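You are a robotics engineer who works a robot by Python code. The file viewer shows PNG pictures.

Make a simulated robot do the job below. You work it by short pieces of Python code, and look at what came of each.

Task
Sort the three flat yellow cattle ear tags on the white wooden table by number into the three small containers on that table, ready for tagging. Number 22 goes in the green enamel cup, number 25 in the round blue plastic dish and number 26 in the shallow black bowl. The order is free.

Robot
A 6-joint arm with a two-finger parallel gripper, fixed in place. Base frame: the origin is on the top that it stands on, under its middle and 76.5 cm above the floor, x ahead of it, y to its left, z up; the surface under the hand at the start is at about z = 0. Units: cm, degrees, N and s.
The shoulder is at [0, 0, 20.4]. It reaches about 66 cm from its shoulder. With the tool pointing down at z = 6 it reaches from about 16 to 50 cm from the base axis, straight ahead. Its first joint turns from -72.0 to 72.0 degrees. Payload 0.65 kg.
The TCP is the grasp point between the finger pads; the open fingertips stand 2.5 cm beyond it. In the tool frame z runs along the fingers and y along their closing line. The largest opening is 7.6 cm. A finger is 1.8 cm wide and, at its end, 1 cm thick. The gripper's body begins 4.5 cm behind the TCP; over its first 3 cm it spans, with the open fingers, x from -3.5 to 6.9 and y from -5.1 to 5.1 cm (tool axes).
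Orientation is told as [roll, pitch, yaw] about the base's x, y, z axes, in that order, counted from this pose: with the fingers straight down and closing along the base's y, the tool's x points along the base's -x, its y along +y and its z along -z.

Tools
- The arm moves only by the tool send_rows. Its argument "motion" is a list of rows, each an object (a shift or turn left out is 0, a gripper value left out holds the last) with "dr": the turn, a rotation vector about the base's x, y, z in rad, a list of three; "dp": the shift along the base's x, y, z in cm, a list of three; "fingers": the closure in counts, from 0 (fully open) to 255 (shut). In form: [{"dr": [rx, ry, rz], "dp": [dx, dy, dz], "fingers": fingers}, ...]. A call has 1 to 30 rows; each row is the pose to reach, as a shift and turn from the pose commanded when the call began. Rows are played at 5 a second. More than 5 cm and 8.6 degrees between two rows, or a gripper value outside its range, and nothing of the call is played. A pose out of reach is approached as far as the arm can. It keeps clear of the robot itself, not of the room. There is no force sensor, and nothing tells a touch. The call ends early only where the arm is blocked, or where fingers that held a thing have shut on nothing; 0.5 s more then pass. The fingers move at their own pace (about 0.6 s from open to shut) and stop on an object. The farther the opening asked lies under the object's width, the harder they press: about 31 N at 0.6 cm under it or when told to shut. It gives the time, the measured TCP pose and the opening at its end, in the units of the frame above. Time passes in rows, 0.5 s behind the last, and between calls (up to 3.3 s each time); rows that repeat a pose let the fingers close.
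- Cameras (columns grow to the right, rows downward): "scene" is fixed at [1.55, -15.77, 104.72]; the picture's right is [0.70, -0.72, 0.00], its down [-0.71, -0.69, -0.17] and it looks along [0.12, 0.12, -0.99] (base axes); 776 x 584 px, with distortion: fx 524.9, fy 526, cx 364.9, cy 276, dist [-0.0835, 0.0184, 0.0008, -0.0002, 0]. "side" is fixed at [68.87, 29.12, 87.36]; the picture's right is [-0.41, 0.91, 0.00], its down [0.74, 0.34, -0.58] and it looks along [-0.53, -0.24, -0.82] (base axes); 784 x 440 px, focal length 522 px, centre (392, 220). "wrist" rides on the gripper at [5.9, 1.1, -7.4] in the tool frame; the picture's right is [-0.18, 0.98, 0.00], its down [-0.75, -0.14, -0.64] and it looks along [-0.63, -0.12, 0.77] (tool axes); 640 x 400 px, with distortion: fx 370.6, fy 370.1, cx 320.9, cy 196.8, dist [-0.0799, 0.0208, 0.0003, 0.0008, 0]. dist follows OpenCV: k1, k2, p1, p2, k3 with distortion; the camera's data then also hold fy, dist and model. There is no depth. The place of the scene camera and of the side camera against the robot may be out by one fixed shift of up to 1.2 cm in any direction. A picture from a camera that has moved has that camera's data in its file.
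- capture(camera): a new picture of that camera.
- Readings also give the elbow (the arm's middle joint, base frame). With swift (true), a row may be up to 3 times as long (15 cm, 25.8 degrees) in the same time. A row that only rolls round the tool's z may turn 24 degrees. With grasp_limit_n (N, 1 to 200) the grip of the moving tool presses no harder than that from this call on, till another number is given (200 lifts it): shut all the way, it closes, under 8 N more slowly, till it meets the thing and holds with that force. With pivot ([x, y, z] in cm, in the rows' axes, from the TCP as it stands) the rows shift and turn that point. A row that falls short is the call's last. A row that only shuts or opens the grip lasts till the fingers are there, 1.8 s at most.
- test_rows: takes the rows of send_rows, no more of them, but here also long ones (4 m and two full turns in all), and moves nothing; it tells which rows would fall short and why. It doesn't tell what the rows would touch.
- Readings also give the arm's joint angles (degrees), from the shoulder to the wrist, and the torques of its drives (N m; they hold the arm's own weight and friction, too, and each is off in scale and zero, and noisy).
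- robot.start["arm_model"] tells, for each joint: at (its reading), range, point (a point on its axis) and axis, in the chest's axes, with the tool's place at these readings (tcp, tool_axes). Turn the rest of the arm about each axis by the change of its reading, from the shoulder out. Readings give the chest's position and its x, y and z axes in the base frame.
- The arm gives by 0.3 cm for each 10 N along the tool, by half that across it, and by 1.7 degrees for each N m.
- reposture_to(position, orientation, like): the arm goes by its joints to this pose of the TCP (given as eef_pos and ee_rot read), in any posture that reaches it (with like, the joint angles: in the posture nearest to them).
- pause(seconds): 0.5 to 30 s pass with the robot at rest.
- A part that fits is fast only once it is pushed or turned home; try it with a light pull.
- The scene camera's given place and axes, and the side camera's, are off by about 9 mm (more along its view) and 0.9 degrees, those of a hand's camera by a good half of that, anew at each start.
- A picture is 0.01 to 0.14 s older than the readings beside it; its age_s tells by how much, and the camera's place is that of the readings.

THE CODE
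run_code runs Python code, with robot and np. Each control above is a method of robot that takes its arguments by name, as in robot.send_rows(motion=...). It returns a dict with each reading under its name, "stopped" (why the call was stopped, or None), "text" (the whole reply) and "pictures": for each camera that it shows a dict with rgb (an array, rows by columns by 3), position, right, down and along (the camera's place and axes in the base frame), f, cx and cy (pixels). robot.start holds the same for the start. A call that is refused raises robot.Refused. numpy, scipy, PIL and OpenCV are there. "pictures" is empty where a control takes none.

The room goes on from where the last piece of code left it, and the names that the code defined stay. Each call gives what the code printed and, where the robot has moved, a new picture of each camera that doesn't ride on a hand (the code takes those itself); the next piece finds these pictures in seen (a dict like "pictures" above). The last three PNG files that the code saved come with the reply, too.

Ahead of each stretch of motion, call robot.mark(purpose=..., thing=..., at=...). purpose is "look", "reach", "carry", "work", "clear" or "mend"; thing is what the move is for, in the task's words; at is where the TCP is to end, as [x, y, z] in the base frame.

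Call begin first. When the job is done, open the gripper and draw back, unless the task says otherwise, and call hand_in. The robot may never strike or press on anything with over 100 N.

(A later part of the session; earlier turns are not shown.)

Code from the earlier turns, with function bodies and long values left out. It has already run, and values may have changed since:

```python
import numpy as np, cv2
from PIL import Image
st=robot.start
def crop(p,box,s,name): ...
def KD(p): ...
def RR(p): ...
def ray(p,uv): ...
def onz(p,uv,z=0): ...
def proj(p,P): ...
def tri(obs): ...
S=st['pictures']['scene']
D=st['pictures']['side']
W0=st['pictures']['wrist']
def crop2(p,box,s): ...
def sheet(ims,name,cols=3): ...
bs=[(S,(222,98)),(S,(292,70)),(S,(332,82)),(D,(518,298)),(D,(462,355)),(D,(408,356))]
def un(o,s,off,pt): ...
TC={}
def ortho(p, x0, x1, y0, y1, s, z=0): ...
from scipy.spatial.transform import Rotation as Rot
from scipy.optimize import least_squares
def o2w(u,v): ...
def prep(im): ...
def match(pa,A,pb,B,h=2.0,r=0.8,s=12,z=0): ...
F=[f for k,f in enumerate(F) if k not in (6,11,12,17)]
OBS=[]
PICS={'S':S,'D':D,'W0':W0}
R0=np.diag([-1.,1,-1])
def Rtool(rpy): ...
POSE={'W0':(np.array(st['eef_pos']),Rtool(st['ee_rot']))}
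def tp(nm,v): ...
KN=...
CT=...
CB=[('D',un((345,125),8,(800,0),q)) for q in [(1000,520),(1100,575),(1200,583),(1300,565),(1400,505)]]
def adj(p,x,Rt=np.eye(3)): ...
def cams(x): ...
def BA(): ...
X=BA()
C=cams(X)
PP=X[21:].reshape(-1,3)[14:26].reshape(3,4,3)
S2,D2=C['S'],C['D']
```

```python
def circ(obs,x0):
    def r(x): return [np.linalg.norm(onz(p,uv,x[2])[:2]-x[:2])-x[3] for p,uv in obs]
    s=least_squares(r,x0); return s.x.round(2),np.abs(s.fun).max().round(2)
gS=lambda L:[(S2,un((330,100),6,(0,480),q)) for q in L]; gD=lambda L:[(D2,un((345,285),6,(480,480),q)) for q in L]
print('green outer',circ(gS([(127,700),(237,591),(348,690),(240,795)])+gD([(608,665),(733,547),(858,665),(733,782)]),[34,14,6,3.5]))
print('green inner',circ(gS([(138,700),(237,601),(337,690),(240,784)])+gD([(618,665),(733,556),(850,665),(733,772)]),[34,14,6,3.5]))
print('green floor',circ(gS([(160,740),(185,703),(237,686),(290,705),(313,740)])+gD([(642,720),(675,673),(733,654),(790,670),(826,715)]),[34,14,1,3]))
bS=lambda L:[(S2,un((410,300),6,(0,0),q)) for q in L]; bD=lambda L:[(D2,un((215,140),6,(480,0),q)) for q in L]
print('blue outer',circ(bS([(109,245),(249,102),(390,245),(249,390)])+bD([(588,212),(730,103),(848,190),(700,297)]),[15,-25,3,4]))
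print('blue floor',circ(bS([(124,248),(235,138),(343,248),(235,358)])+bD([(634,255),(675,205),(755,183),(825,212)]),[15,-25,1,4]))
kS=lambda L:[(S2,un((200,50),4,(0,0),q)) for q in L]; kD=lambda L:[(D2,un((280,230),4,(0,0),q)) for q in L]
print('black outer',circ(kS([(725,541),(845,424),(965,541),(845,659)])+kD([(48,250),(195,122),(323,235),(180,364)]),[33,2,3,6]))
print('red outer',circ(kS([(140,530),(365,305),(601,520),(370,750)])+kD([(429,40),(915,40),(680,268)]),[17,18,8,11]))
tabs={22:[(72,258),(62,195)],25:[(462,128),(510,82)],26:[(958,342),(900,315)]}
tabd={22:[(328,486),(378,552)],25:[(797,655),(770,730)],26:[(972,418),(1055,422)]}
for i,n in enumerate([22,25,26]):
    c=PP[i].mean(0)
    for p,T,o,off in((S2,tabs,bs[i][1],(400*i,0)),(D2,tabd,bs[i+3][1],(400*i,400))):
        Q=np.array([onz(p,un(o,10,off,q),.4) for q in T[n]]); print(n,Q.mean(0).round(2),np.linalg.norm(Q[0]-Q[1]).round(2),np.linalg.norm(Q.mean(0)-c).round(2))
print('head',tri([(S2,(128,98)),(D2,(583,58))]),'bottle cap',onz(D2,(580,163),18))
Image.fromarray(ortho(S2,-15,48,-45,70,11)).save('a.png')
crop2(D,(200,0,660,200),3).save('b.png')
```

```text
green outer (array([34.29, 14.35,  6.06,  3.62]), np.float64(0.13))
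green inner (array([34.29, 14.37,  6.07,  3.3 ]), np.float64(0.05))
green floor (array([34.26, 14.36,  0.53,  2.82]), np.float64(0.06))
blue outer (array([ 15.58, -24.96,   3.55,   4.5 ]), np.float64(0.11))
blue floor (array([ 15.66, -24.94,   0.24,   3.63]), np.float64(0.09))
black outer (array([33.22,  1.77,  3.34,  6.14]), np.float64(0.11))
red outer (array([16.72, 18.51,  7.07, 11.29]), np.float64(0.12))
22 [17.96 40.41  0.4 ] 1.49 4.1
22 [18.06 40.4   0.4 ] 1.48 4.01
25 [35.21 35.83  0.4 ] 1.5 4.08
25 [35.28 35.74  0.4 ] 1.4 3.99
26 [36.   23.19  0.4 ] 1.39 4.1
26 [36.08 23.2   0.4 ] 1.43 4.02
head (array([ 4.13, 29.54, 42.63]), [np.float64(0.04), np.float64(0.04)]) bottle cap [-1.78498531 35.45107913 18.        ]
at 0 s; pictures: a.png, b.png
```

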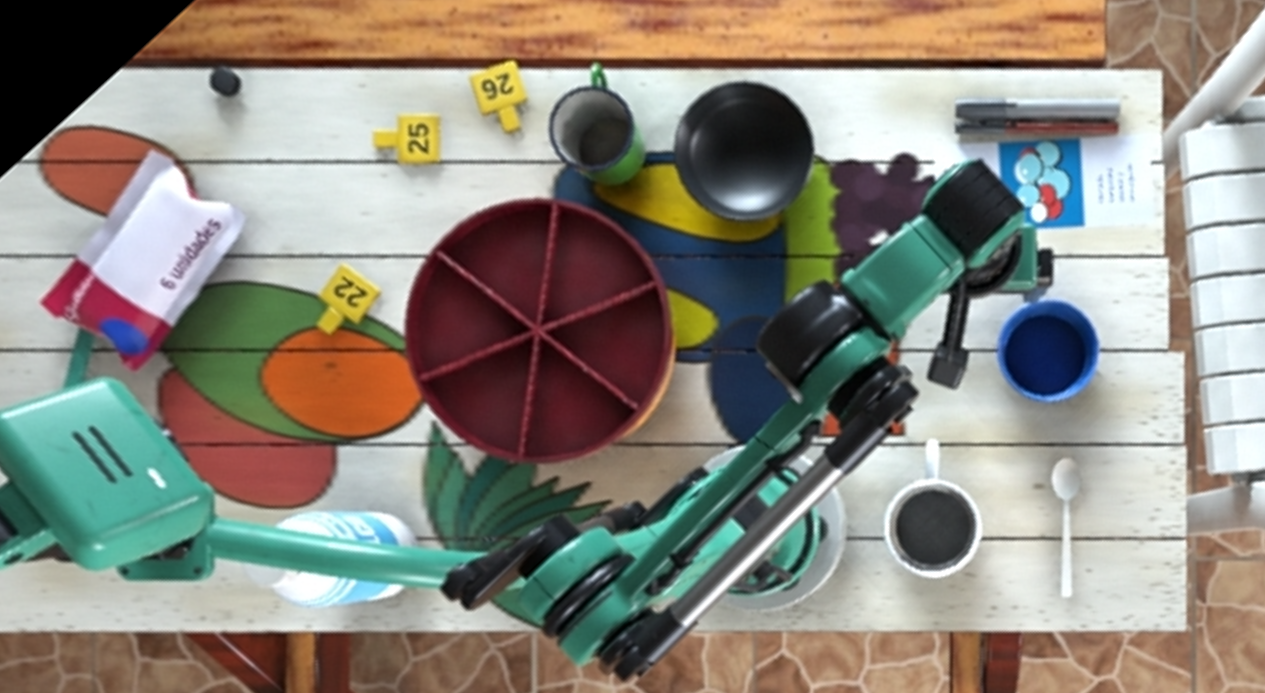

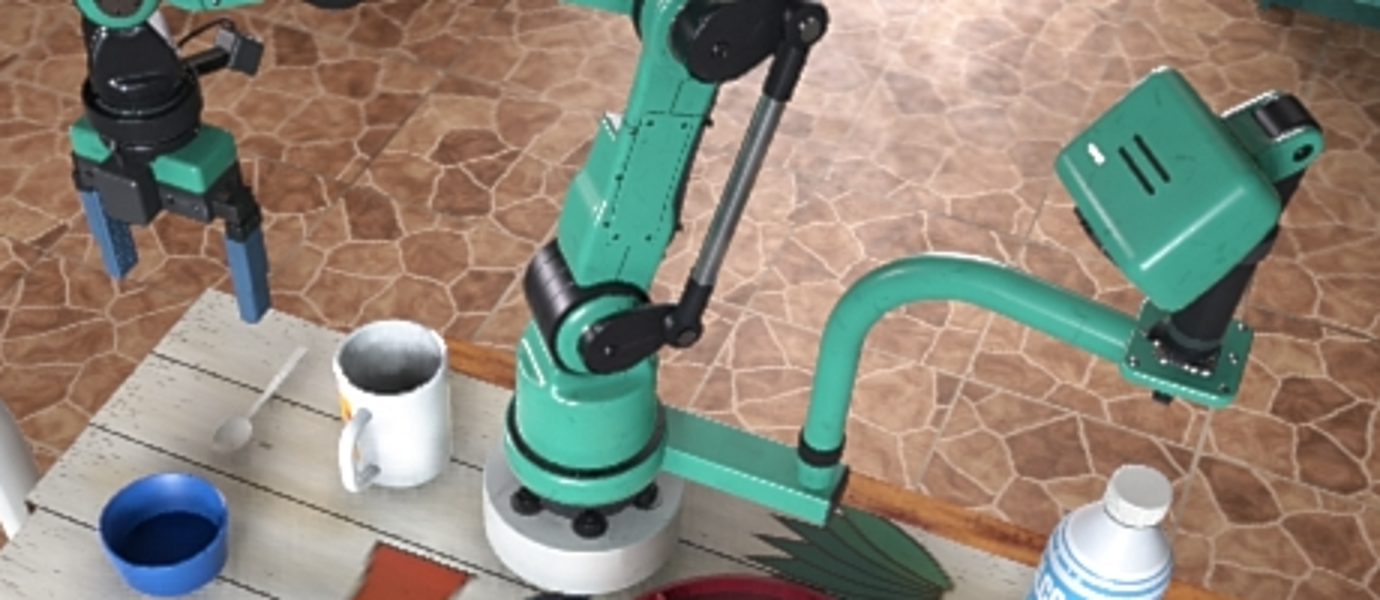

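```python
CMD={'p':np.array(st['eef_pos'],float),'R':Rot.from_euler('xyz',[0,0,0],degrees=True),'f':0}
def ori(yaw,tilt=0): return Rot.from_euler('xyz',[0,tilt,yaw],degrees=True)
def cnt(w): return int(round(np.clip(255*(1-w/7.6),0,255)))
def row(p,R,f=None):
    r={'dp':[float(v) for v in np.array(p)-CMD['p']],'dr':[float(v) for v in (R*CMD['R'].inv()).as_rotvec()]}
    if f is not None: r['fingers']=int(f)
    return r
from scipy.special import comb
from scipy.spatial.transform import Slerp
def plan(ctrl,R=None,f=None,step=3.6,astep=7.0,rspan=(0,1),fspan=(0,.8),nmin=3):
    P=np.array([CMD['p']]+[np.array(c,float) for c in ctrl]); n=len(P)-1
    t=np.linspace(0,1,600); B=sum(comb(n,i)*(t**i*(1-t)**(n-i))[:,None]*P[i] for i in range(n+1))
    L=np.r_[0,np.cumsum(np.linalg.norm(np.diff(B,axis=0),axis=1))]
    R=CMD['R'] if R is None else R; sl=Slerp([0,1],Rot.concatenate([CMD['R'],R]))
    v=np.sin(np.clip(np.minimum(t,1-t)/.3,0,1)*np.pi/2)+.08; Sv=np.cumsum(v); Sv=(Sv-Sv[0])/(Sv[-1]-Sv[0])
    for N in range(nmin,31):
        u=np.arange(N+1)/N; s=np.interp(u,t,Sv)
        ps=np.stack([np.interp(s*L[-1],L,B[:,k]) for k in range(3)],1)
        rs=sl(np.interp(np.clip((u-rspan[0])/(rspan[1]-rspan[0]),0,1),t,Sv))
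        if np.linalg.norm(np.diff(ps,axis=0),axis=1).max()<=step and np.degrees((rs[1:]*rs[:-1].inv()).magnitude()).max()<=astep: break
    fs=[None]*(N+1) if f is None else np.round(CMD['f']+(f-CMD['f'])*np.clip((u-fspan[0])/(fspan[1]-fspan[0]),0,1))
    return [(ps[i],rs[i],fs[i]) for i in range(1,N+1)]
def test(pl): print(robot.test_rows(motion=[row(*q) for q in pl])['text'])
def go(pl,**kw):
    r=robot.send_rows(motion=[row(*q) for q in pl],**kw)
    CMD['p']=np.array(pl[-1][0],float);CMD['R']=pl[-1][1]
    for q in pl:
        if q[2] is not None: CMD['f']=q[2]
    print('cmd',CMD['p'].round(2),CMD['R'].as_euler('xyz',degrees=True).round(1),'stopped',r['stopped']); print(r['text']); return r
def wpic(nm):
    w=robot.capture(camera='wrist'); p=w['pictures']['wrist']; PICS[nm]=p
    # tool pose from the camera's own pose
    Rc0=RR(W0).T; Rt=RR(p).T@Rc0.T@POSE['W0'][1]; U,_,V=np.linalg.svd(Rt); Rt=U@V
    POSE[nm]=(p['position']-Rt@(POSE['W0'][1].T@(W0['position']-POSE['W0'][0])),Rt)
    crop2(p,(0,0,640,400),2).save('w.png'); return p
K=[([39.9,24.5,9],ori(19)),([39.9,24.5,2.55],ori(19)),([39.9,24.5,12],ori(19)),([33.2,1.8,4],ori(0)),([18.9,39.8,13],ori(-35)),([18.9,39.8,2.55],ori(-35)),([18.9,39.8,14],ori(-35)),([34.3,11,14],ori(-90,60)),([34.3,13.5,6],ori(-90,60)),([34.3,11,14],ori(-90,60)),([35.3,31.8,10],ori(-90)),([35.3,31.8,2.55],ori(-90)),([35.3,31.8,12],ori(-90)),([30,0,13],ori(-90)),([15.6,-25,10],ori(-90)),([15.6,-25,3],ori(-90))]
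test([(p,R,None) for p,R in K])
for a,b in [((111,61),(1283,215)),((156,78),(1160,290)),((149,141),(1057,160)),((92,125),(1160,68))]:
    print(tri([(S2,a),(D2,un((200,0),3,(0,0),b))]))
print((ori(-90,60).as_matrix()@R0).round(2))
```

```text
every row is in reach
(array([ 5.91, 35.15, 43.43]), [np.float64(0.32), np.float64(0.32)])
(array([ 8.74, 31.39, 39.97]), [np.float64(0.42), np.float64(0.42)])
(array([ 1.95, 24.9 , 40.25]), [np.float64(0.36), np.float64(0.36)])
(array([-1.42, 28.43, 44.59]), [np.float64(0.32), np.float64(0.32)])
[[-0.    1.   -0.  ]
 [ 0.5   0.    0.87]
 [ 0.87  0.   -0.5 ]]
at 0 s; pictures: scene, side
```

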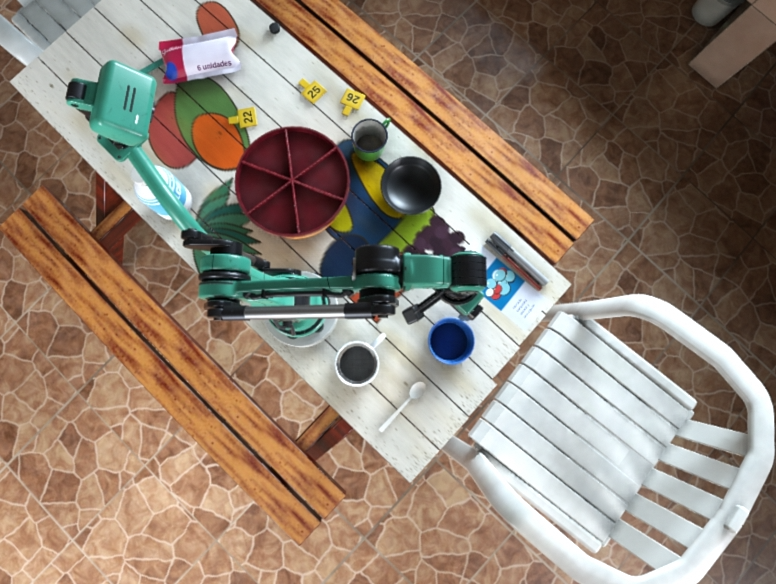

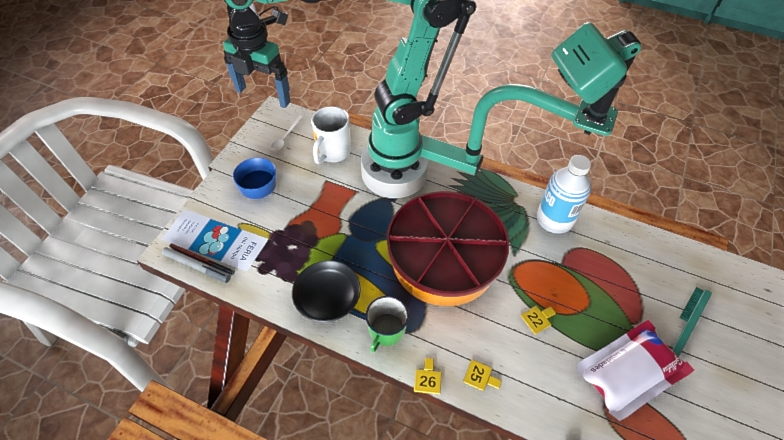

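```python
pl=plan([[32,-2,27],[39.9,24.5,21],[39.9,24.5,6.5]],ori(18.7),cnt(5.7),step=4.0)
print(len(pl)); test(pl)
robot.mark(purpose='reach',thing='ear tag 26',at=[39.9,24.5,2.6])
r=go(pl)
W1=wpic('W1'); print(POSE['W1'])
```

```text
19
every row is in reach
cmd [39.9 24.5  6.5] [ 0.   0.  18.7] stopped None
time_s: 4.3
eef_pos: [39.78, 24.54, 6.39]
ee_rot: [0.0, 0.0, 18.6]
grip_width: 5.68
joint angles: [-31.6, 62.9, 0.0, 108.9, 0.0, 90.0, 12.9]
joint torques: [-0.4, -8.51, -0.02, -4.55, 0.01, 0.0, 0.05]
elbow: [15.0, 9.27, 29.44]
joints allow a turn about the tool's z of: [160.0, -180.0]
chest position: [0.03, 0.17, 20.4]
chest axes: [[1.0, 0.0, 0.0], [0.0, 1.0, 0.0], [0.0, 0.0, 1.0]]
(array([39.76446855, 24.49307981,  6.50336289]), array([[-0.94759201, -0.3194818 , -0.00086999],
       [-0.31948042,  0.9475918 , -0.00143146],
       [ 0.00128172, -0.0010785 , -0.9999986 ]]))
at 4 s; pictures: scene, side, w.png
```

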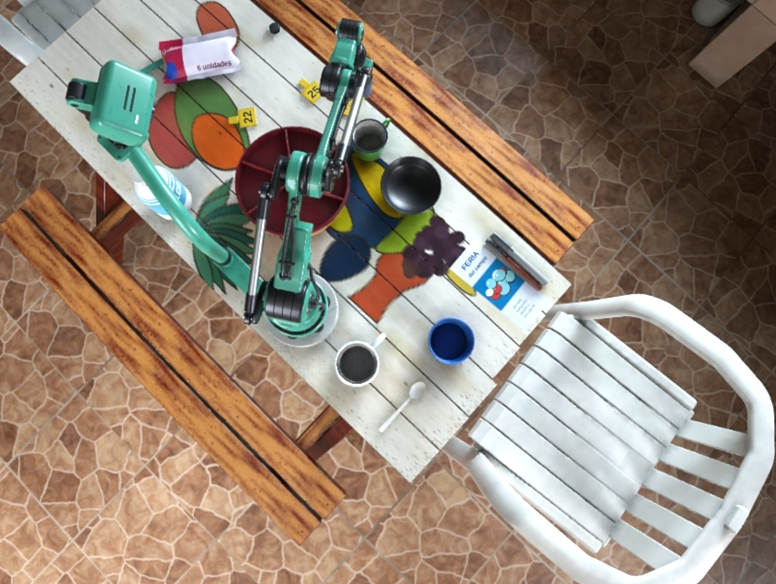

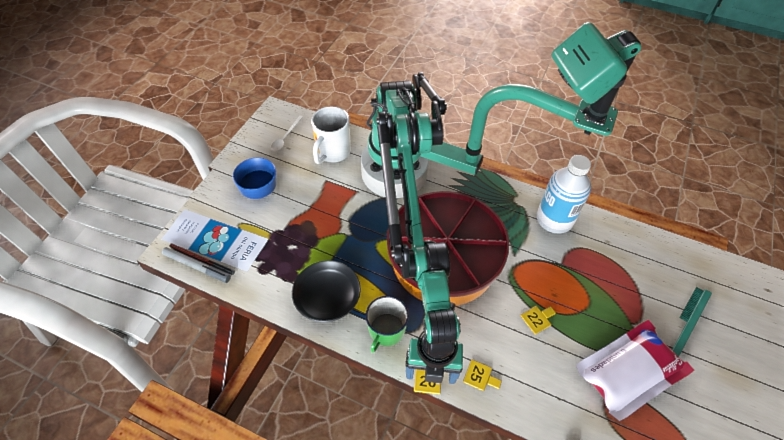

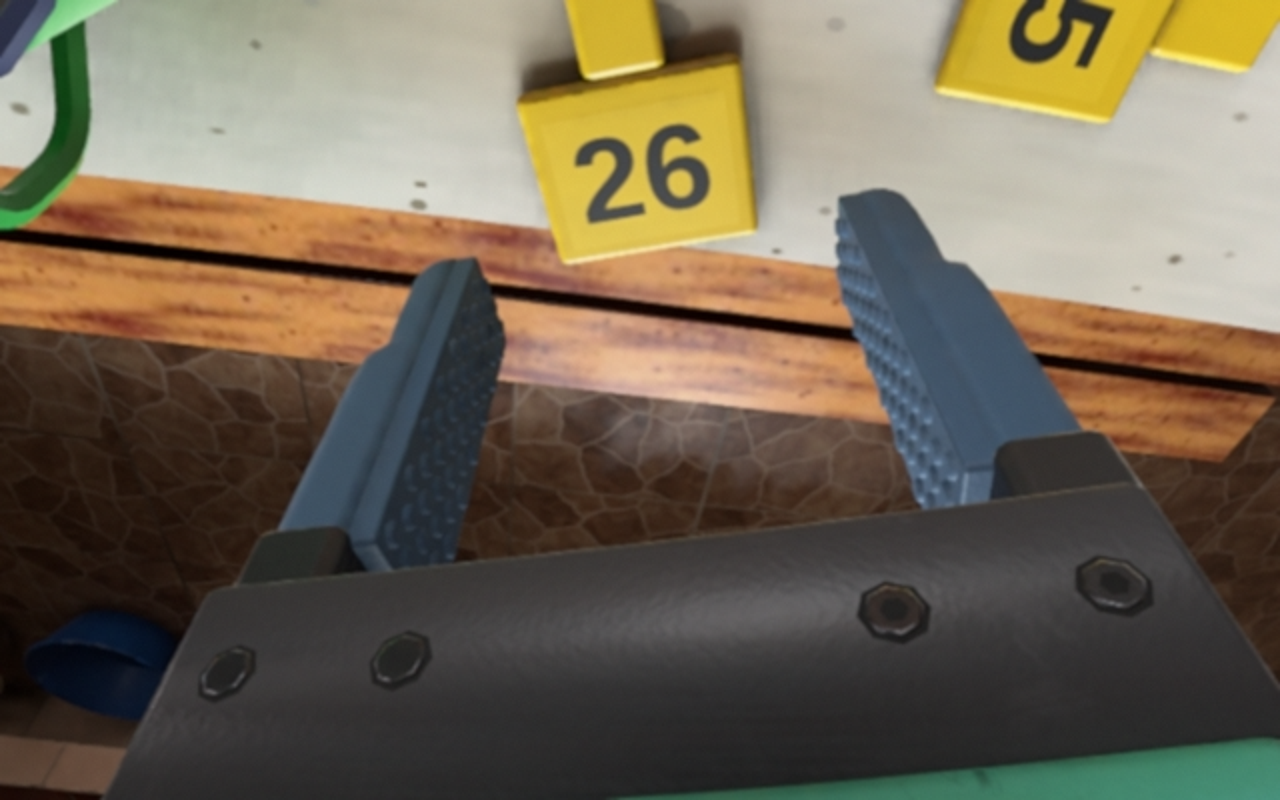

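```python
h=lambda q:np.array(un((0,0),2,(0,0),q))
w26=[(517,102),(738,55),(757,230),(564,264)]
C=cams(X)
print(np.array([onz(C['W1'],h(q),.4) for q in w26]).round(2))
for k,q in enumerate(w26): OBS[22+k][0].append(('W1',h(q)))
OBS[19][0].append(('W1',h((1110,122))));OBS[20][0].append(('W1',h((936,90))))
for v,q in [([.8,-2.84,2.5],(475,257)),([-.8,-2.84,2.5],(506,337)),([.8,2.84,2.5],(839,197)),([-.8,2.84,2.5],(838,279))]: KN.append(('W1',tp('W1',v),h(q),4))
X=BA();C=cams(X)
def tags():
    global PP
    PP=X[21:].reshape(-1,3)[14:26].reshape(3,4,3)
    for P in PP:
        up=(P[0]+P[1]-P[2]-P[3])/2; rt=(P[1]+P[2]-P[0]-P[3])/2
        print(P[:,2].round(2),P.mean(0).round(2),np.linalg.norm(up).round(2),np.linalg.norm(rt).round(2),np.degrees(np.arctan2(up[1],up[0])).round(1),np.degrees(np.arctan2(rt[1],rt[0])).round(1)+90)
tags()
sheet([crop2(seen['side'],(395,325,515,405),8),crop2(W1,(240,0,400,140),5)],'a.png',2)
for sy in (-1,1):
    for dy in (2.84,3.84): print(proj(C['D'],tp('W1',[-.9,sy*dy,2.5]))[0]*8-np.array([395,325])*8+3.5)
```

```text
[[38.55 21.63  0.4 ]
 [37.12 25.59  0.4 ]
 [40.53 26.77  0.4 ]
 [41.93 22.8   0.4 ]]
rms 0.5 max 2.91
[[-0.21  0.29 -0.62 -0.33  0.23 -0.84]
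 [ 0.23  0.13 -0.43  0.87  0.52 -0.17]
 [ 0.1  -0.23 -0.75 -0.08  1.02 -0.  ]] [ 7.18  4.59 -0.09]
[0.2  0.27 0.17 0.17] [21.23 37.7   0.2 ] 3.54 4.24 144.8 144.9
[0.04 0.31 0.25 0.17] [35.13 31.39  0.19] 3.68 4.13 89.9 88.6
[0.06 0.15 0.18 0.14] [39.65 24.19  0.13] 3.63 4.29 -161.2 199.8
[146.95970807 424.7083184 ]
[ 97.32412825 419.52312803]
[429.84122434 454.25959029]
[479.81246244 459.47984527]
at 4 s; pictures: a.png
```

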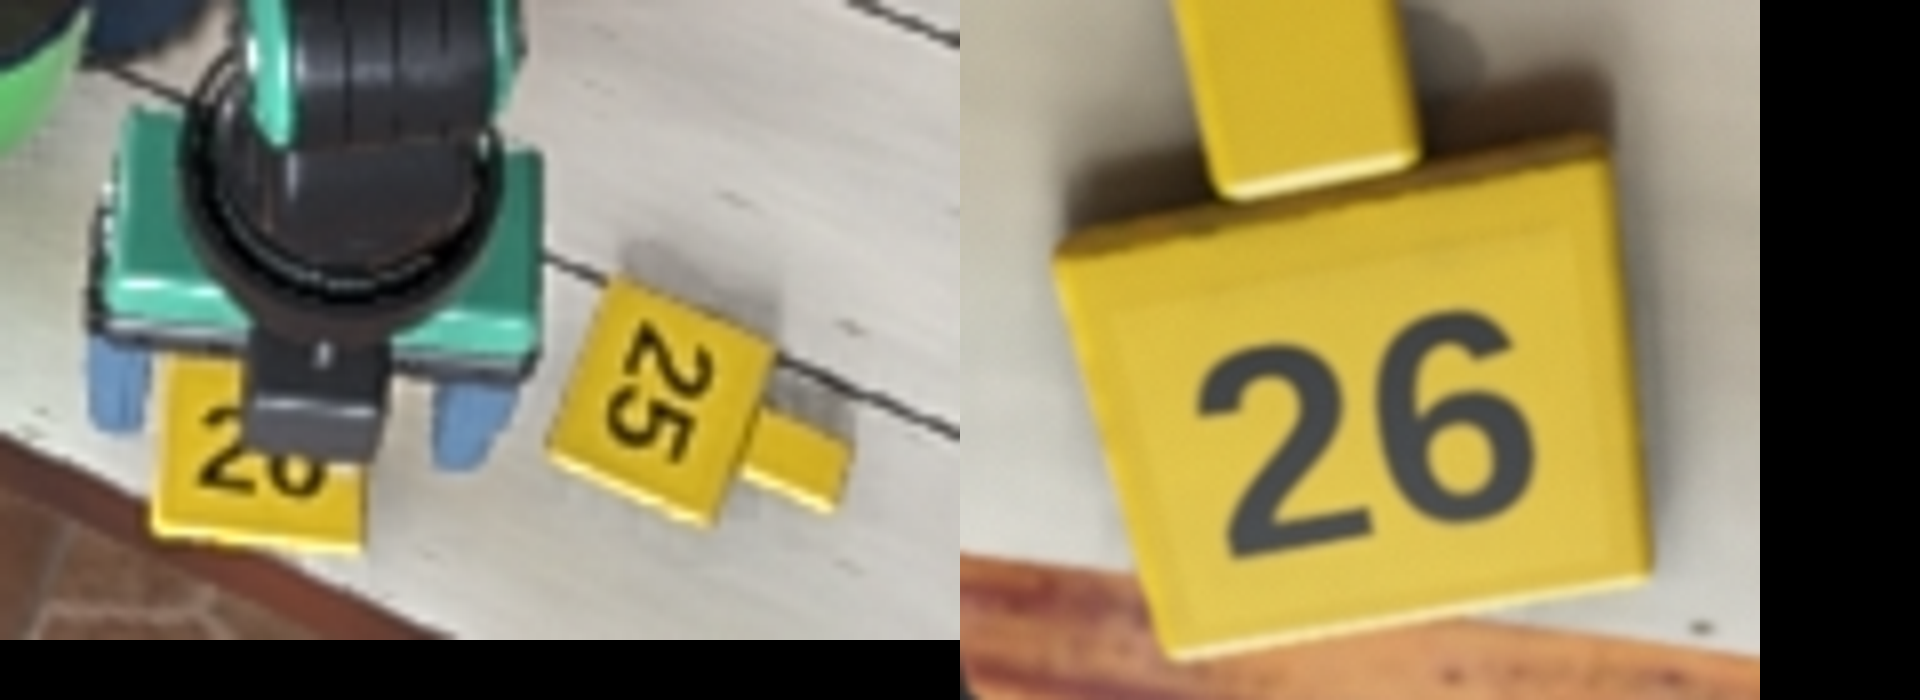

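```python
robot.mark(purpose='reach',thing='ear tag 26',at=[39.4,24.1,2.6])
r=go(plan([[39.45,24.1,5],[39.45,24.1,2.62]],ori(19.4),step=1.4))
W2=wpic('W2'); print(POSE['W2'][0])
```

```text
cmd [39.45 24.1   2.62] [ 0.   0.  19.4] stopped None
time_s: 5.5
eef_pos: [39.37, 24.06, 2.67]
ee_rot: [0.2, 0.0, 19.2]
grip_width: 5.68
joint angles: [-31.5, 66.6, 0.0, 117.1, 0.0, 90.0, 12.3]
joint torques: [0.05, -8.71, -0.07, -4.4, 0.0, 0.02, 0.05]
elbow: [15.66, 9.7, 28.43]
joints allow a turn about the tool's z of: [160.0, -180.0]
chest position: [0.03, 0.17, 20.4]
chest axes: [[1.0, 0.0, 0.0], [0.0, 1.0, 0.0], [0.0, 0.0, 1.0]]
[39.42392049 24.14910593  2.70369499]
at 6 s; pictures: scene, side, w.png
```

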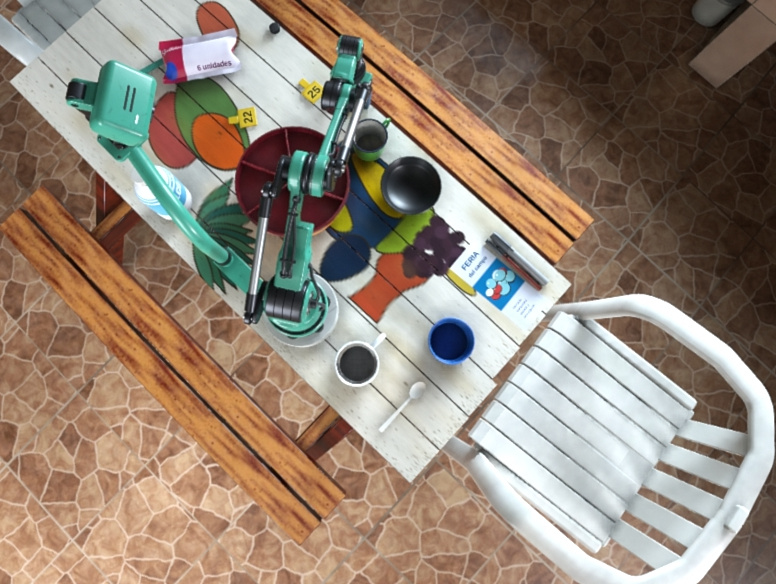

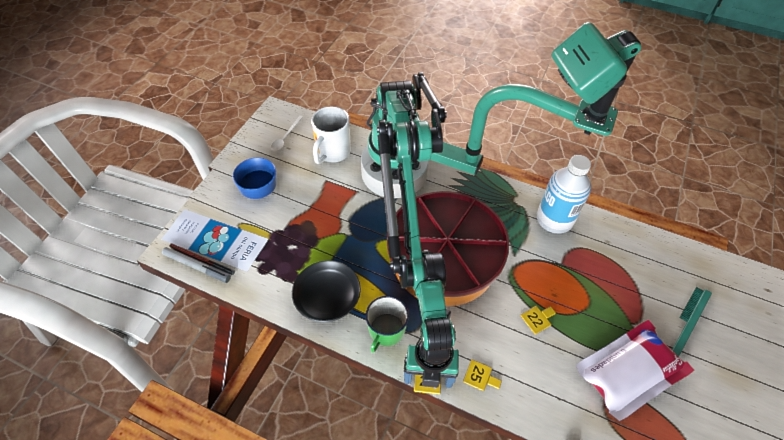

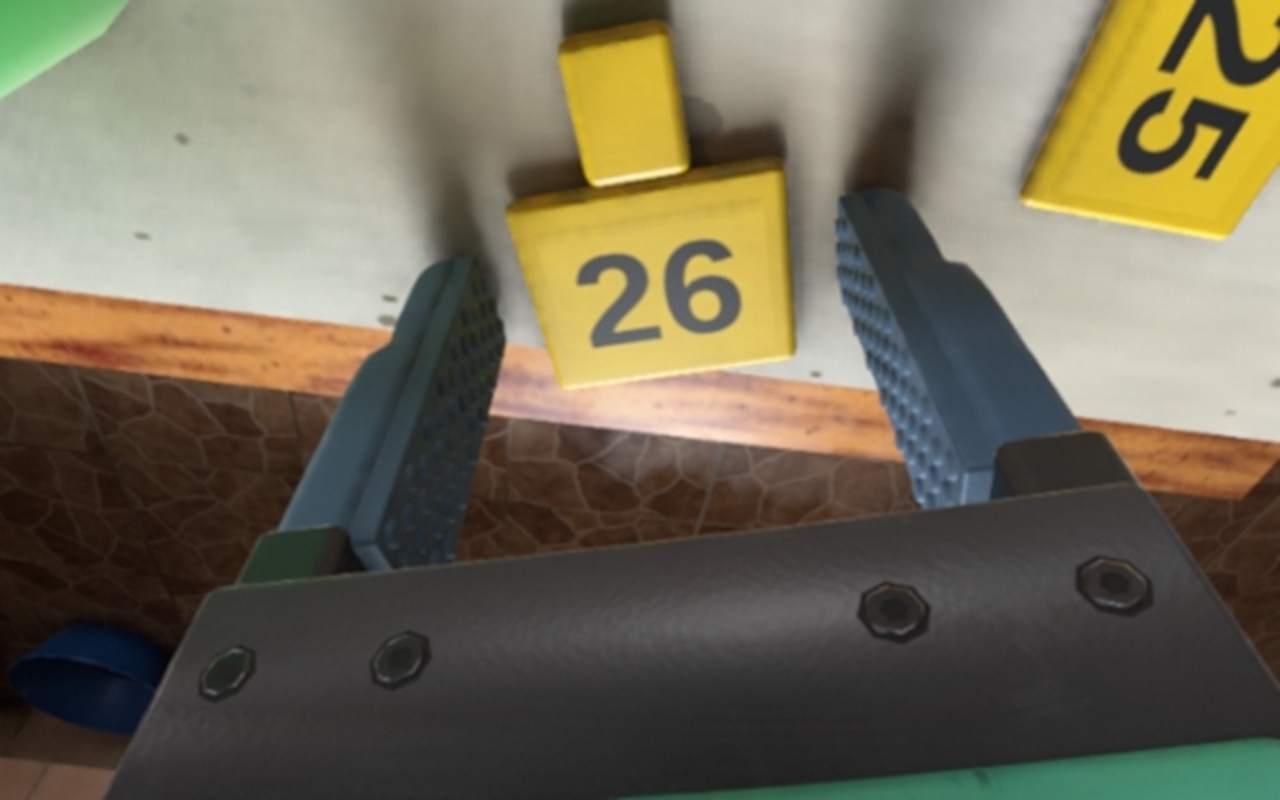

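```python
C=cams(X)
sp=[((256,45),(182,138)),((218,131),(142,236)),((420,184),(390,298)),((776,251),(815,374)),((1137,288),(1230,412))]
for a,b in sp: print('speck',tri([(C['W1'],h(a)),(C['W2'],h(b))]))
w26b=[(506,210),(782,163),(795,355),(564,390)]
for a,b in list(zip([(517,103),(739,60),(757,230),(564,264)],w26b))+[((936,90),(1021,203)),((1110,122),(1226,239)),((586,80),(590,187)),((665,66),(690,170))]: print('tag',tri([(C['W1'],h(a)),(C['W2'],h(b))]))
for z in (0,.2,.4,.6):
    a,b=onz(C['W2'],h((475,257)),z),onz(C['W2'],h((839,197)),z)
    a0,b0=onz(C['W2'],(210.1,133.3),z),onz(C['W2'],(449.9,93.2),z)
    print(z,np.linalg.norm(a-b).round(2),np.linalg.norm(a0-b0).round(2),((a+b)/2).round(2))
```

```text
speck (array([38.15, 16.75,  0.31]), [np.float64(0.05), np.float64(0.05)])
speck (array([39.92, 15.7 ,  0.3 ]), [np.float64(0.05), np.float64(0.05)])
speck (array([40.46, 19.76,  0.45]), [np.float64(0.03), np.float64(0.03)])
speck (array([41.01, 27.26,  0.35]), [np.float64(0.03), np.float64(0.03)])
speck (array([40.79, 35.96,  0.09]), [np.float64(0.06), np.float64(0.06)])
tag (array([38.44, 21.68,  0.82]), [np.float64(0.01), np.float64(0.01)])
tag (array([37.16, 25.55,  0.71]), [np.float64(0.03), np.float64(0.03)])
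tag (array([40.4 , 26.65,  0.72]), [np.float64(0.03), np.float64(0.03)])
tag (array([41.71, 22.81,  0.79]), [np.float64(0.01), np.float64(0.01)])
tag (array([37.16, 29.29,  0.66]), [np.float64(0.06), np.float64(0.06)])
tag (array([37.2 , 33.  ,  0.51]), [np.float64(0.06), np.float64(0.06)])
tag (array([37.76, 22.89,  1.14]), [np.float64(0.01), np.float64(0.01)])
tag (array([37.39, 24.25,  0.93]), [np.float64(0.02), np.float64(0.02)])
0 5.94 7.86 [38.79 23.92  0.  ]
0.2 5.83 7.71 [38.7  23.91  0.2 ]
0.4 5.72 7.57 [38.6  23.89  0.4 ]
0.6 5.62 7.42 [38.5  23.87  0.6 ]
at 6 s; pictures: none, as the robot has not moved
```

```python
p=np.array([39.45,24.1,2.52])
r=go([(p,CMD['R'],cnt(5.2)),(p,CMD['R'],255)],grasp_limit_n=14)
W3=wpic('W3'); print(POSE['W3'][0])
```

```text
cmd [39.45 24.1   2.52] [ 0.   0.  19.4] stopped None
time_s: 7.1
eef_pos: [39.42, 24.06, 2.5]
ee_rot: [0.0, 0.0, 19.7]
grip_width: 4.33
joint angles: [-31.5, 66.8, 0.0, 117.3, 0.0, 90.0, 12.0]
joint torques: [0.14, -8.75, 0.0, -4.12, -0.01, -0.02, 0.01]
elbow: [15.88, 9.88, 28.54]
joints allow a turn about the tool's z of: [160.0, -180.0]
chest position: [0.03, 0.17, 20.4]
chest axes: [[1.0, 0.0, 0.0], [0.0, 1.0, 0.0], [0.0, 0.0, 1.0]]
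[39.49344097 24.1913729   2.6452734 ]
at 7 s; pictures: scene, side, w.png
```

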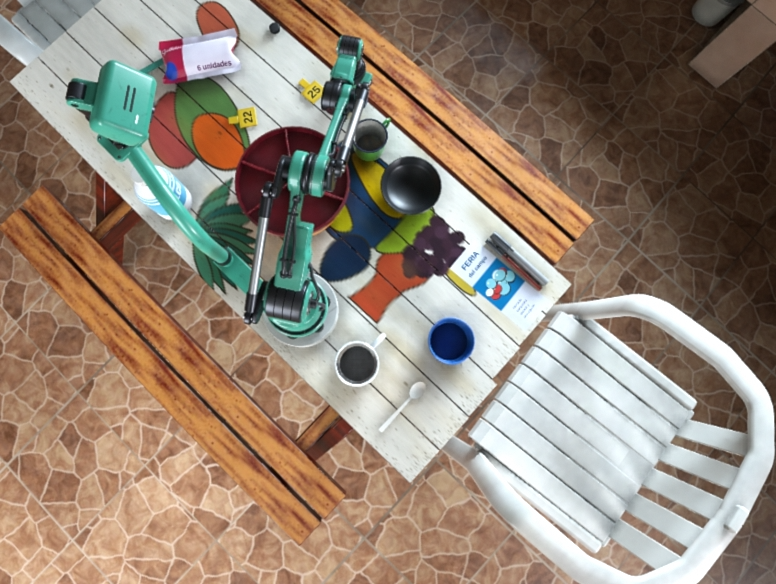

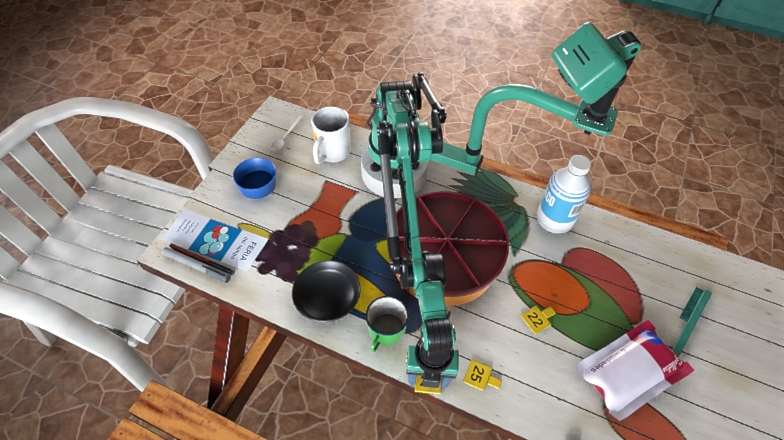

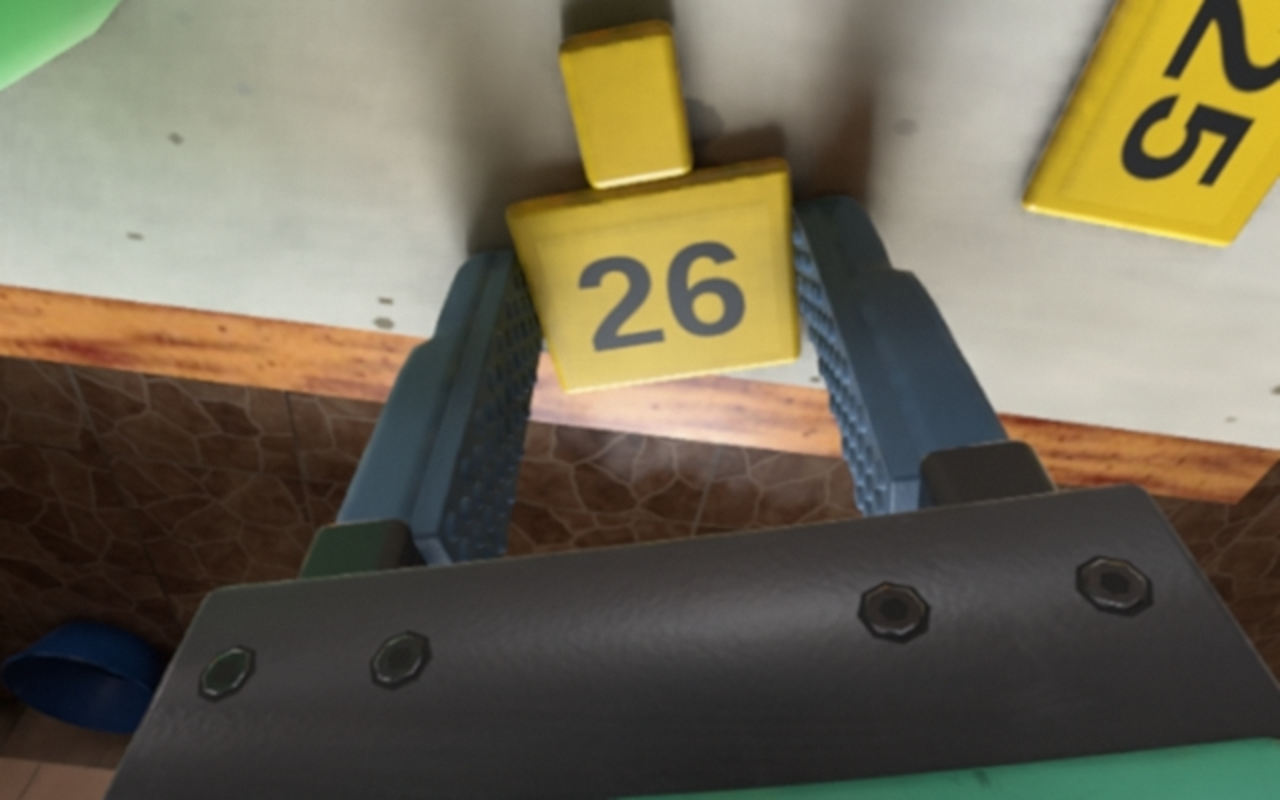

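```python
for k,q in enumerate(w26b): OBS[22+k][0].append(('W2',h(q)))
OBS[19][0].append(('W2',h((1226,239))));OBS[20][0].append(('W2',h((1021,203))))
for a,b in sp: OBS.append(([('W1',h(a)),('W2',h(b))],0.0))
X=BA();C=cams(X);tags()
def conts():
    global S2,D2
    S2,D2=C['S'],C['D']
    g=circ(gS([(138,700),(237,601),(337,690),(240,784)])+gD([(618,665),(733,556),(850,665),(733,772)]),[34,14,6,3.5])[0]
    b=circ(bS([(109,245),(249,102),(390,245),(249,390)])+bD([(588,212),(730,103),(848,190),(700,297)]),[15,-25,3,4])[0]
    k=circ(kS([(725,541),(845,424),(965,541),(845,659)])+kD([(48,250),(195,122),(323,235),(180,364)]),[33,2,3,6])[0]
    print('green',g,'blue',b,'black',k); return g,b,k
G,B,Kb=conts()
tgt=[Kb[0]+.4,Kb[1]+.05,7.0]
pl=plan([[39.6,24.6,14],[38.5,22,14],[33.6,1.8,16],tgt],ori(5),step=3.2)
print(np.array([q[0] for q in pl]).round(1)); test(pl)
robot.mark(purpose='carry',thing='ear tag 26 to the shallow black bowl',at=[tgt[0],tgt[1],3.6])
r=go(pl)
W4=wpic('W4'); print(POSE['W4'][0])
```

```text
rms 0.62 max 2.6
[[ 0.05  0.56 -0.55 -0.48  0.27 -0.71]
 [ 0.08  0.35 -0.45  0.79  0.49  0.01]
 [ 0.24 -0.22 -0.67 -0.07  0.42 -0.17]] [7.15 4.57 0.1 ]
[0.35 0.42 0.32 0.33] [21.24 37.63  0.36] 3.53 4.22 144.9 145.1
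[0.19 0.37 0.38 0.33] [35.13 31.36  0.32] 3.69 4.14 90.0 88.1
[0.23 0.39 0.32 0.28] [39.64 24.21  0.31] 3.61 4.23 -160.9 200.0
green [34.17 14.15  6.12  3.27] blue [ 15.59 -24.9    3.71   4.47] black [33.1   1.64  3.42  6.09]
[[39.5 24.1  3.3]
 [39.5 24.1  5. ]
 [39.4 23.9  7.4]
 [39.1 22.9 10.1]
 [38.5 20.8 12.1]
 [37.7 18.  13.1]
 [36.9 15.1 13.5]
 [36.2 12.2 13.5]
 [35.4  9.3 13.1]
 [34.7  6.5 12.3]
 [34.1  4.  11.1]
 [33.7  2.3  9.3]
 [33.5  1.8  7.7]
 [33.5  1.7  7. ]]
every row is in reach
cmd [33.5   1.69  7.  ] [0. 0. 5.] stopped None
time_s: 10.4
eef_pos: [33.29, 1.68, 6.83]
ee_rot: [0.0, -0.1, 5.0]
grip_width: 4.33
joint angles: [-2.9, 28.5, 0.0, 136.2, 0.0, 89.9, -2.1]
joint torques: [-0.34, -5.2, 0.01, -3.57, 0.0, 0.02, 0.06]
elbow: [9.65, 0.64, 38.13]
joints allow a turn about the tool's z of: [170.0, -170.0]
chest position: [0.03, 0.17, 20.4]
chest axes: [[1.0, 0.0, 0.0], [0.0, 1.0, 0.0], [0.0, 0.0, 1.0]]
[33.42167867  1.64012781  7.00591204]
at 10 s; pictures: scene, side, w.png
```

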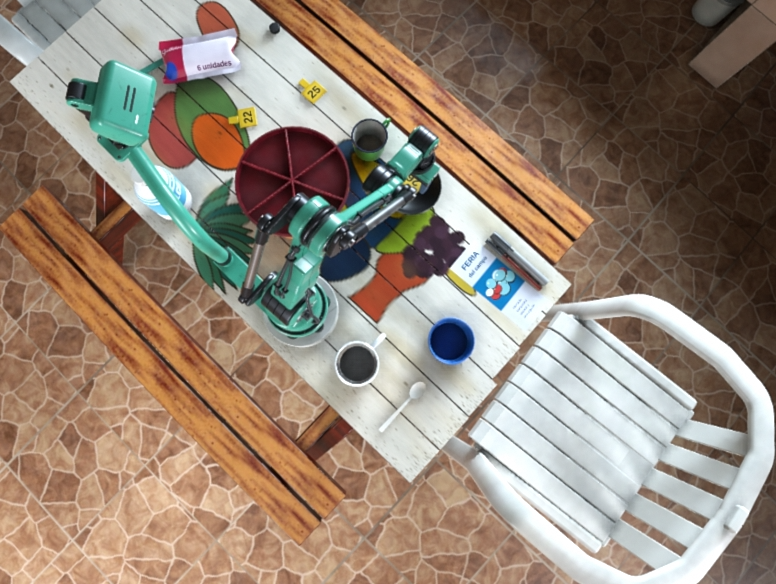

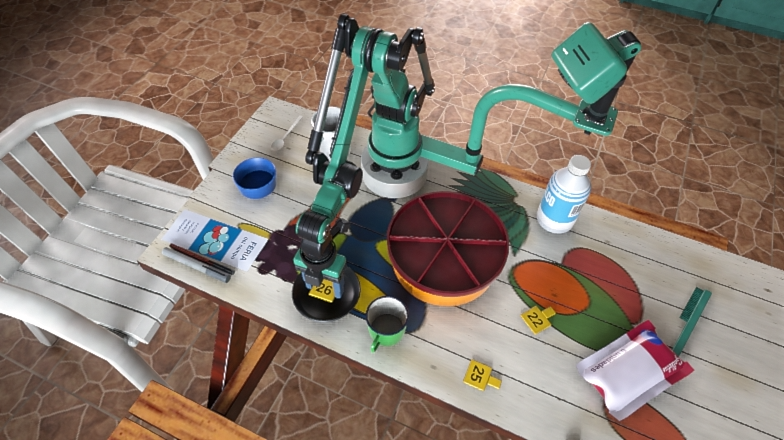

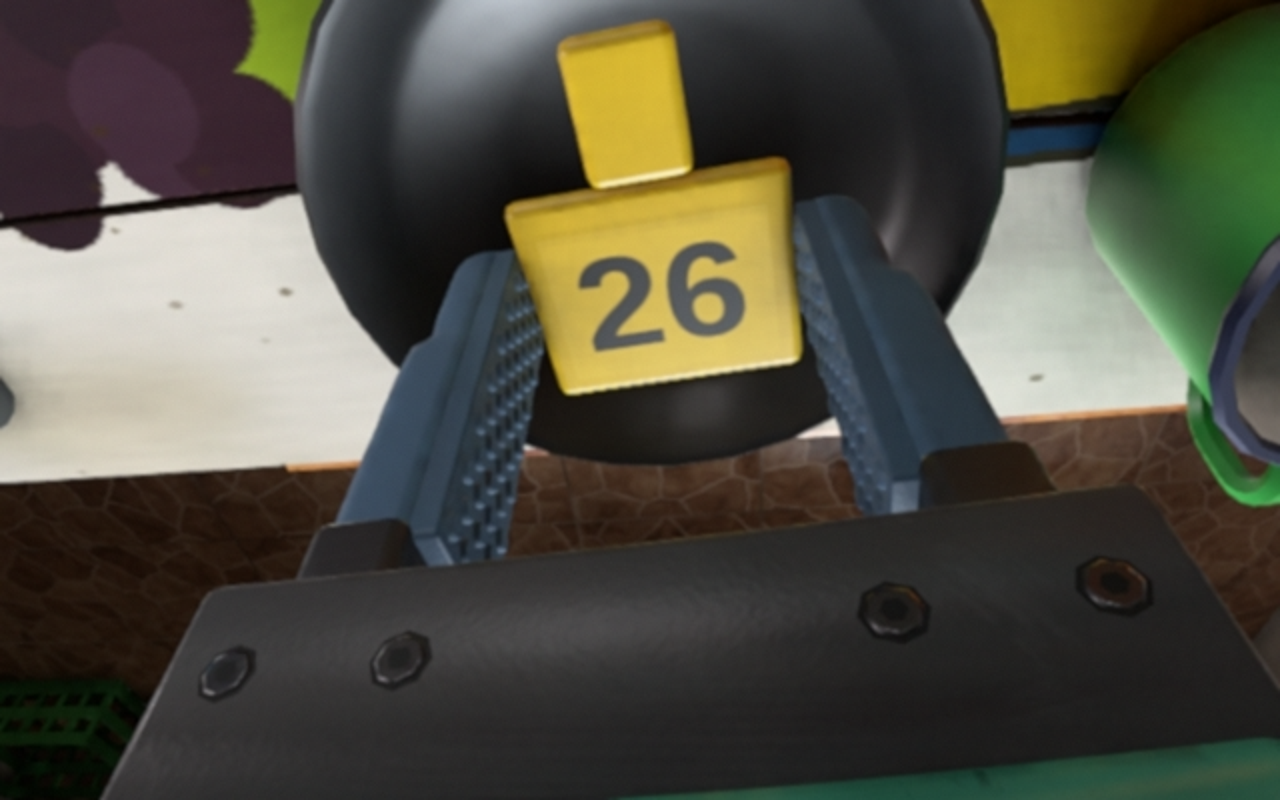

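```python
C=cams(X)
rim=[(325,0),(294,120),(320,255),(395,365),(560,458),(660,464),(780,445),(960,295),(1008,130),(985,10)]
Q=np.array([onz(C['W4'],h(q),3.4)[:2] for q in rim]); s=least_squares(lambda x:np.linalg.norm(Q-x[:2],axis=1)-x[2],[33,2,6]); print(s.x,s.fun.round(2))
r=go(plan([[33.55,1.65,3.55]],step=1.2))
W5=wpic('W5'); print(POSE['W5'][0])
```

```text
[33.05813853  1.55097232  5.98968403] [-0.01  0.02 -0.01 -0.01  0.05 -0.08  0.05 -0.01  0.01 -0.  ]
cmd [33.55  1.65  3.55] [0. 0. 5.] stopped None
time_s: 11.5
eef_pos: [33.5, 1.69, 3.53]
ee_rot: [0.0, -0.1, 5.0]
grip_width: 4.33
joint angles: [-2.9, 36.6, 0.0, 144.9, 0.0, 89.9, -2.1]
joint torques: [0.12, -6.41, 0.0, -3.29, -0.01, -0.01, 0.01]
elbow: [11.76, 0.52, 36.44]
joints allow a turn about the tool's z of: [170.0, -170.0]
chest position: [0.03, 0.17, 20.4]
chest axes: [[1.0, 0.0, 0.0], [0.0, 1.0, 0.0], [0.0, 0.0, 1.0]]
[33.50816325  1.75095379  3.56104998]
at 12 s; pictures: scene, side, w.png
```

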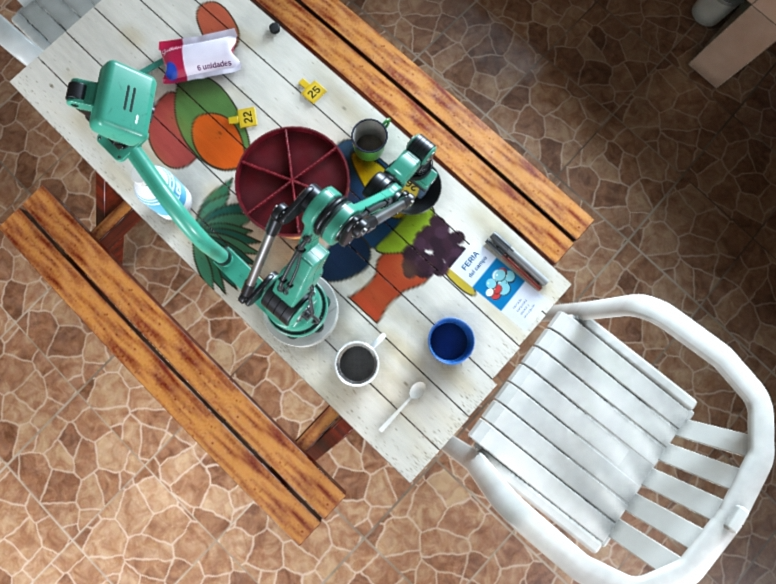

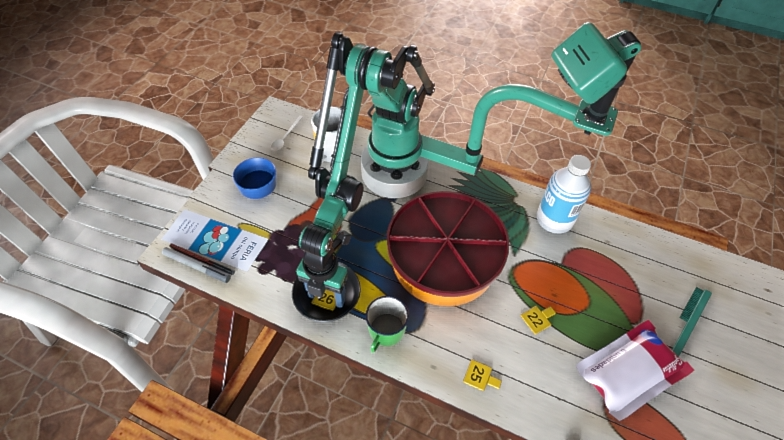

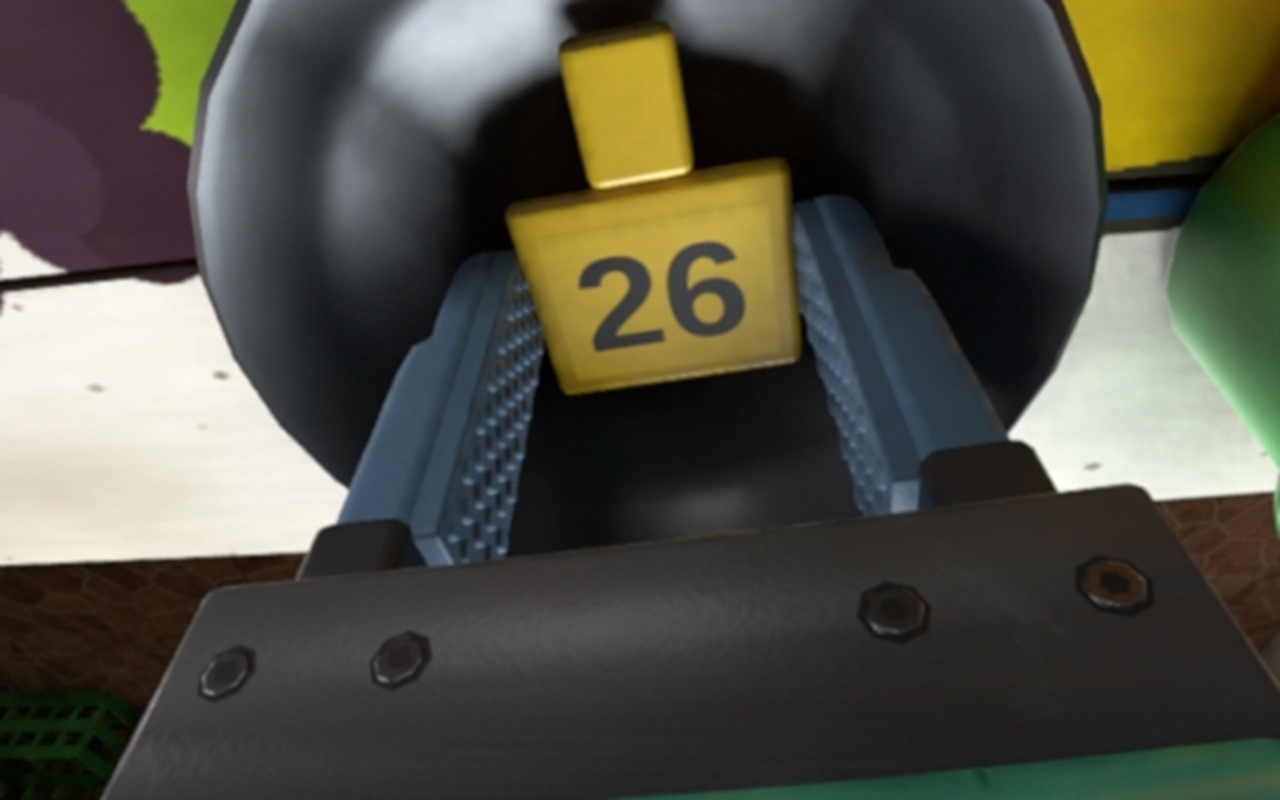

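```python
robot.mark(purpose='clear',thing='ear tag 26',at=[33.55,1.65,3.6])
r=go([(CMD['p'],CMD['R'],cnt(4.9))])
u22=np.array([np.cos(np.radians(145)),np.sin(np.radians(145))]); g22=PP[0].mean(0)[:2]+3.15*u22; print(g22)
pl=plan([[33.6,1.6,20],[33,10,16],[27,37,15],[*g22,18],[*g22,6.5]],ori(-35),cnt(3.2),step=4.0,rspan=(.15,.95),fspan=(.35,.8))
print(np.array([q[0] for q in pl]).round(1))
t=robot.test_rows(motion=[row(*q) for q in pl])['text']; print(t)
if r['grip_width']>4.6 and 'every row is in reach' in t:
    robot.mark(purpose='reach',thing='ear tag 22',at=[*map(float,g22),2.55])
    r=go(pl)
W6=wpic('W6'); print(POSE['W6'][0])
```

```text
cmd [33.55  1.65  3.55] [0. 0. 5.] stopped None
time_s: 12.4
eef_pos: [33.5, 1.66, 3.53]
ee_rot: [0.0, -0.1, 5.0]
grip_width: 4.94
joint angles: [-2.9, 36.6, 0.0, 144.9, 0.0, 89.9, -2.1]
joint torques: [0.29, -5.94, 0.01, -3.0, -0.02, 0.0, 0.03]
elbow: [11.76, 0.52, 36.44]
joints allow a turn about the tool's z of: [170.0, -170.0]
chest position: [0.03, 0.17, 20.4]
chest axes: [[1.0, 0.0, 0.0], [0.0, 1.0, 0.0], [0.0, 0.0, 1.0]]
[18.65635243 39.43768741]
[[33.6  1.7  4.4]
 [33.5  1.7  6.1]
 [33.5  2.1  8.7]
 [33.3  3.4 11.6]
 [32.9  6.2 14. ]
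 [32.2  9.7 15.2]
 [31.3 13.3 15.7]
 [30.3 16.9 15.9]
 [29.2 20.6 16. ]
 [27.9 24.1 15.9]
 [26.5 27.6 15.7]
 [25.  31.  15.3]
 [23.2 34.3 14.7]
 [21.2 37.1 13.5]
 [19.6 38.9 11.4]
 [18.8 39.4  9. ]
 [18.7 39.4  7.3]
 [18.7 39.4  6.5]]
every row is in reach
cmd [18.66 39.44  6.5 ] [  0.   0. -35.] stopped None
time_s: 16.5
eef_pos: [18.57, 39.51, 6.5]
ee_rot: [0.0, -0.3, -35.1]
grip_width: 3.21
joint angles: [-64.9, 53.0, 0.0, 117.8, -0.3, 90.1, 100.0]
joint torques: [0.16, -7.98, -0.05, -3.9, 0.02, 0.0, 0.0]
elbow: [6.89, 14.55, 32.34]
joints allow a turn about the tool's z of: [70.0, -270.0]
chest position: [0.03, 0.17, 20.4]
chest axes: [[1.0, 0.0, 0.0], [0.0, 1.0, 0.0], [0.0, 0.0, 1.0]]
[18.76245057 39.61822234  6.59907706]
at 16 s; pictures: scene, side, w.png
```

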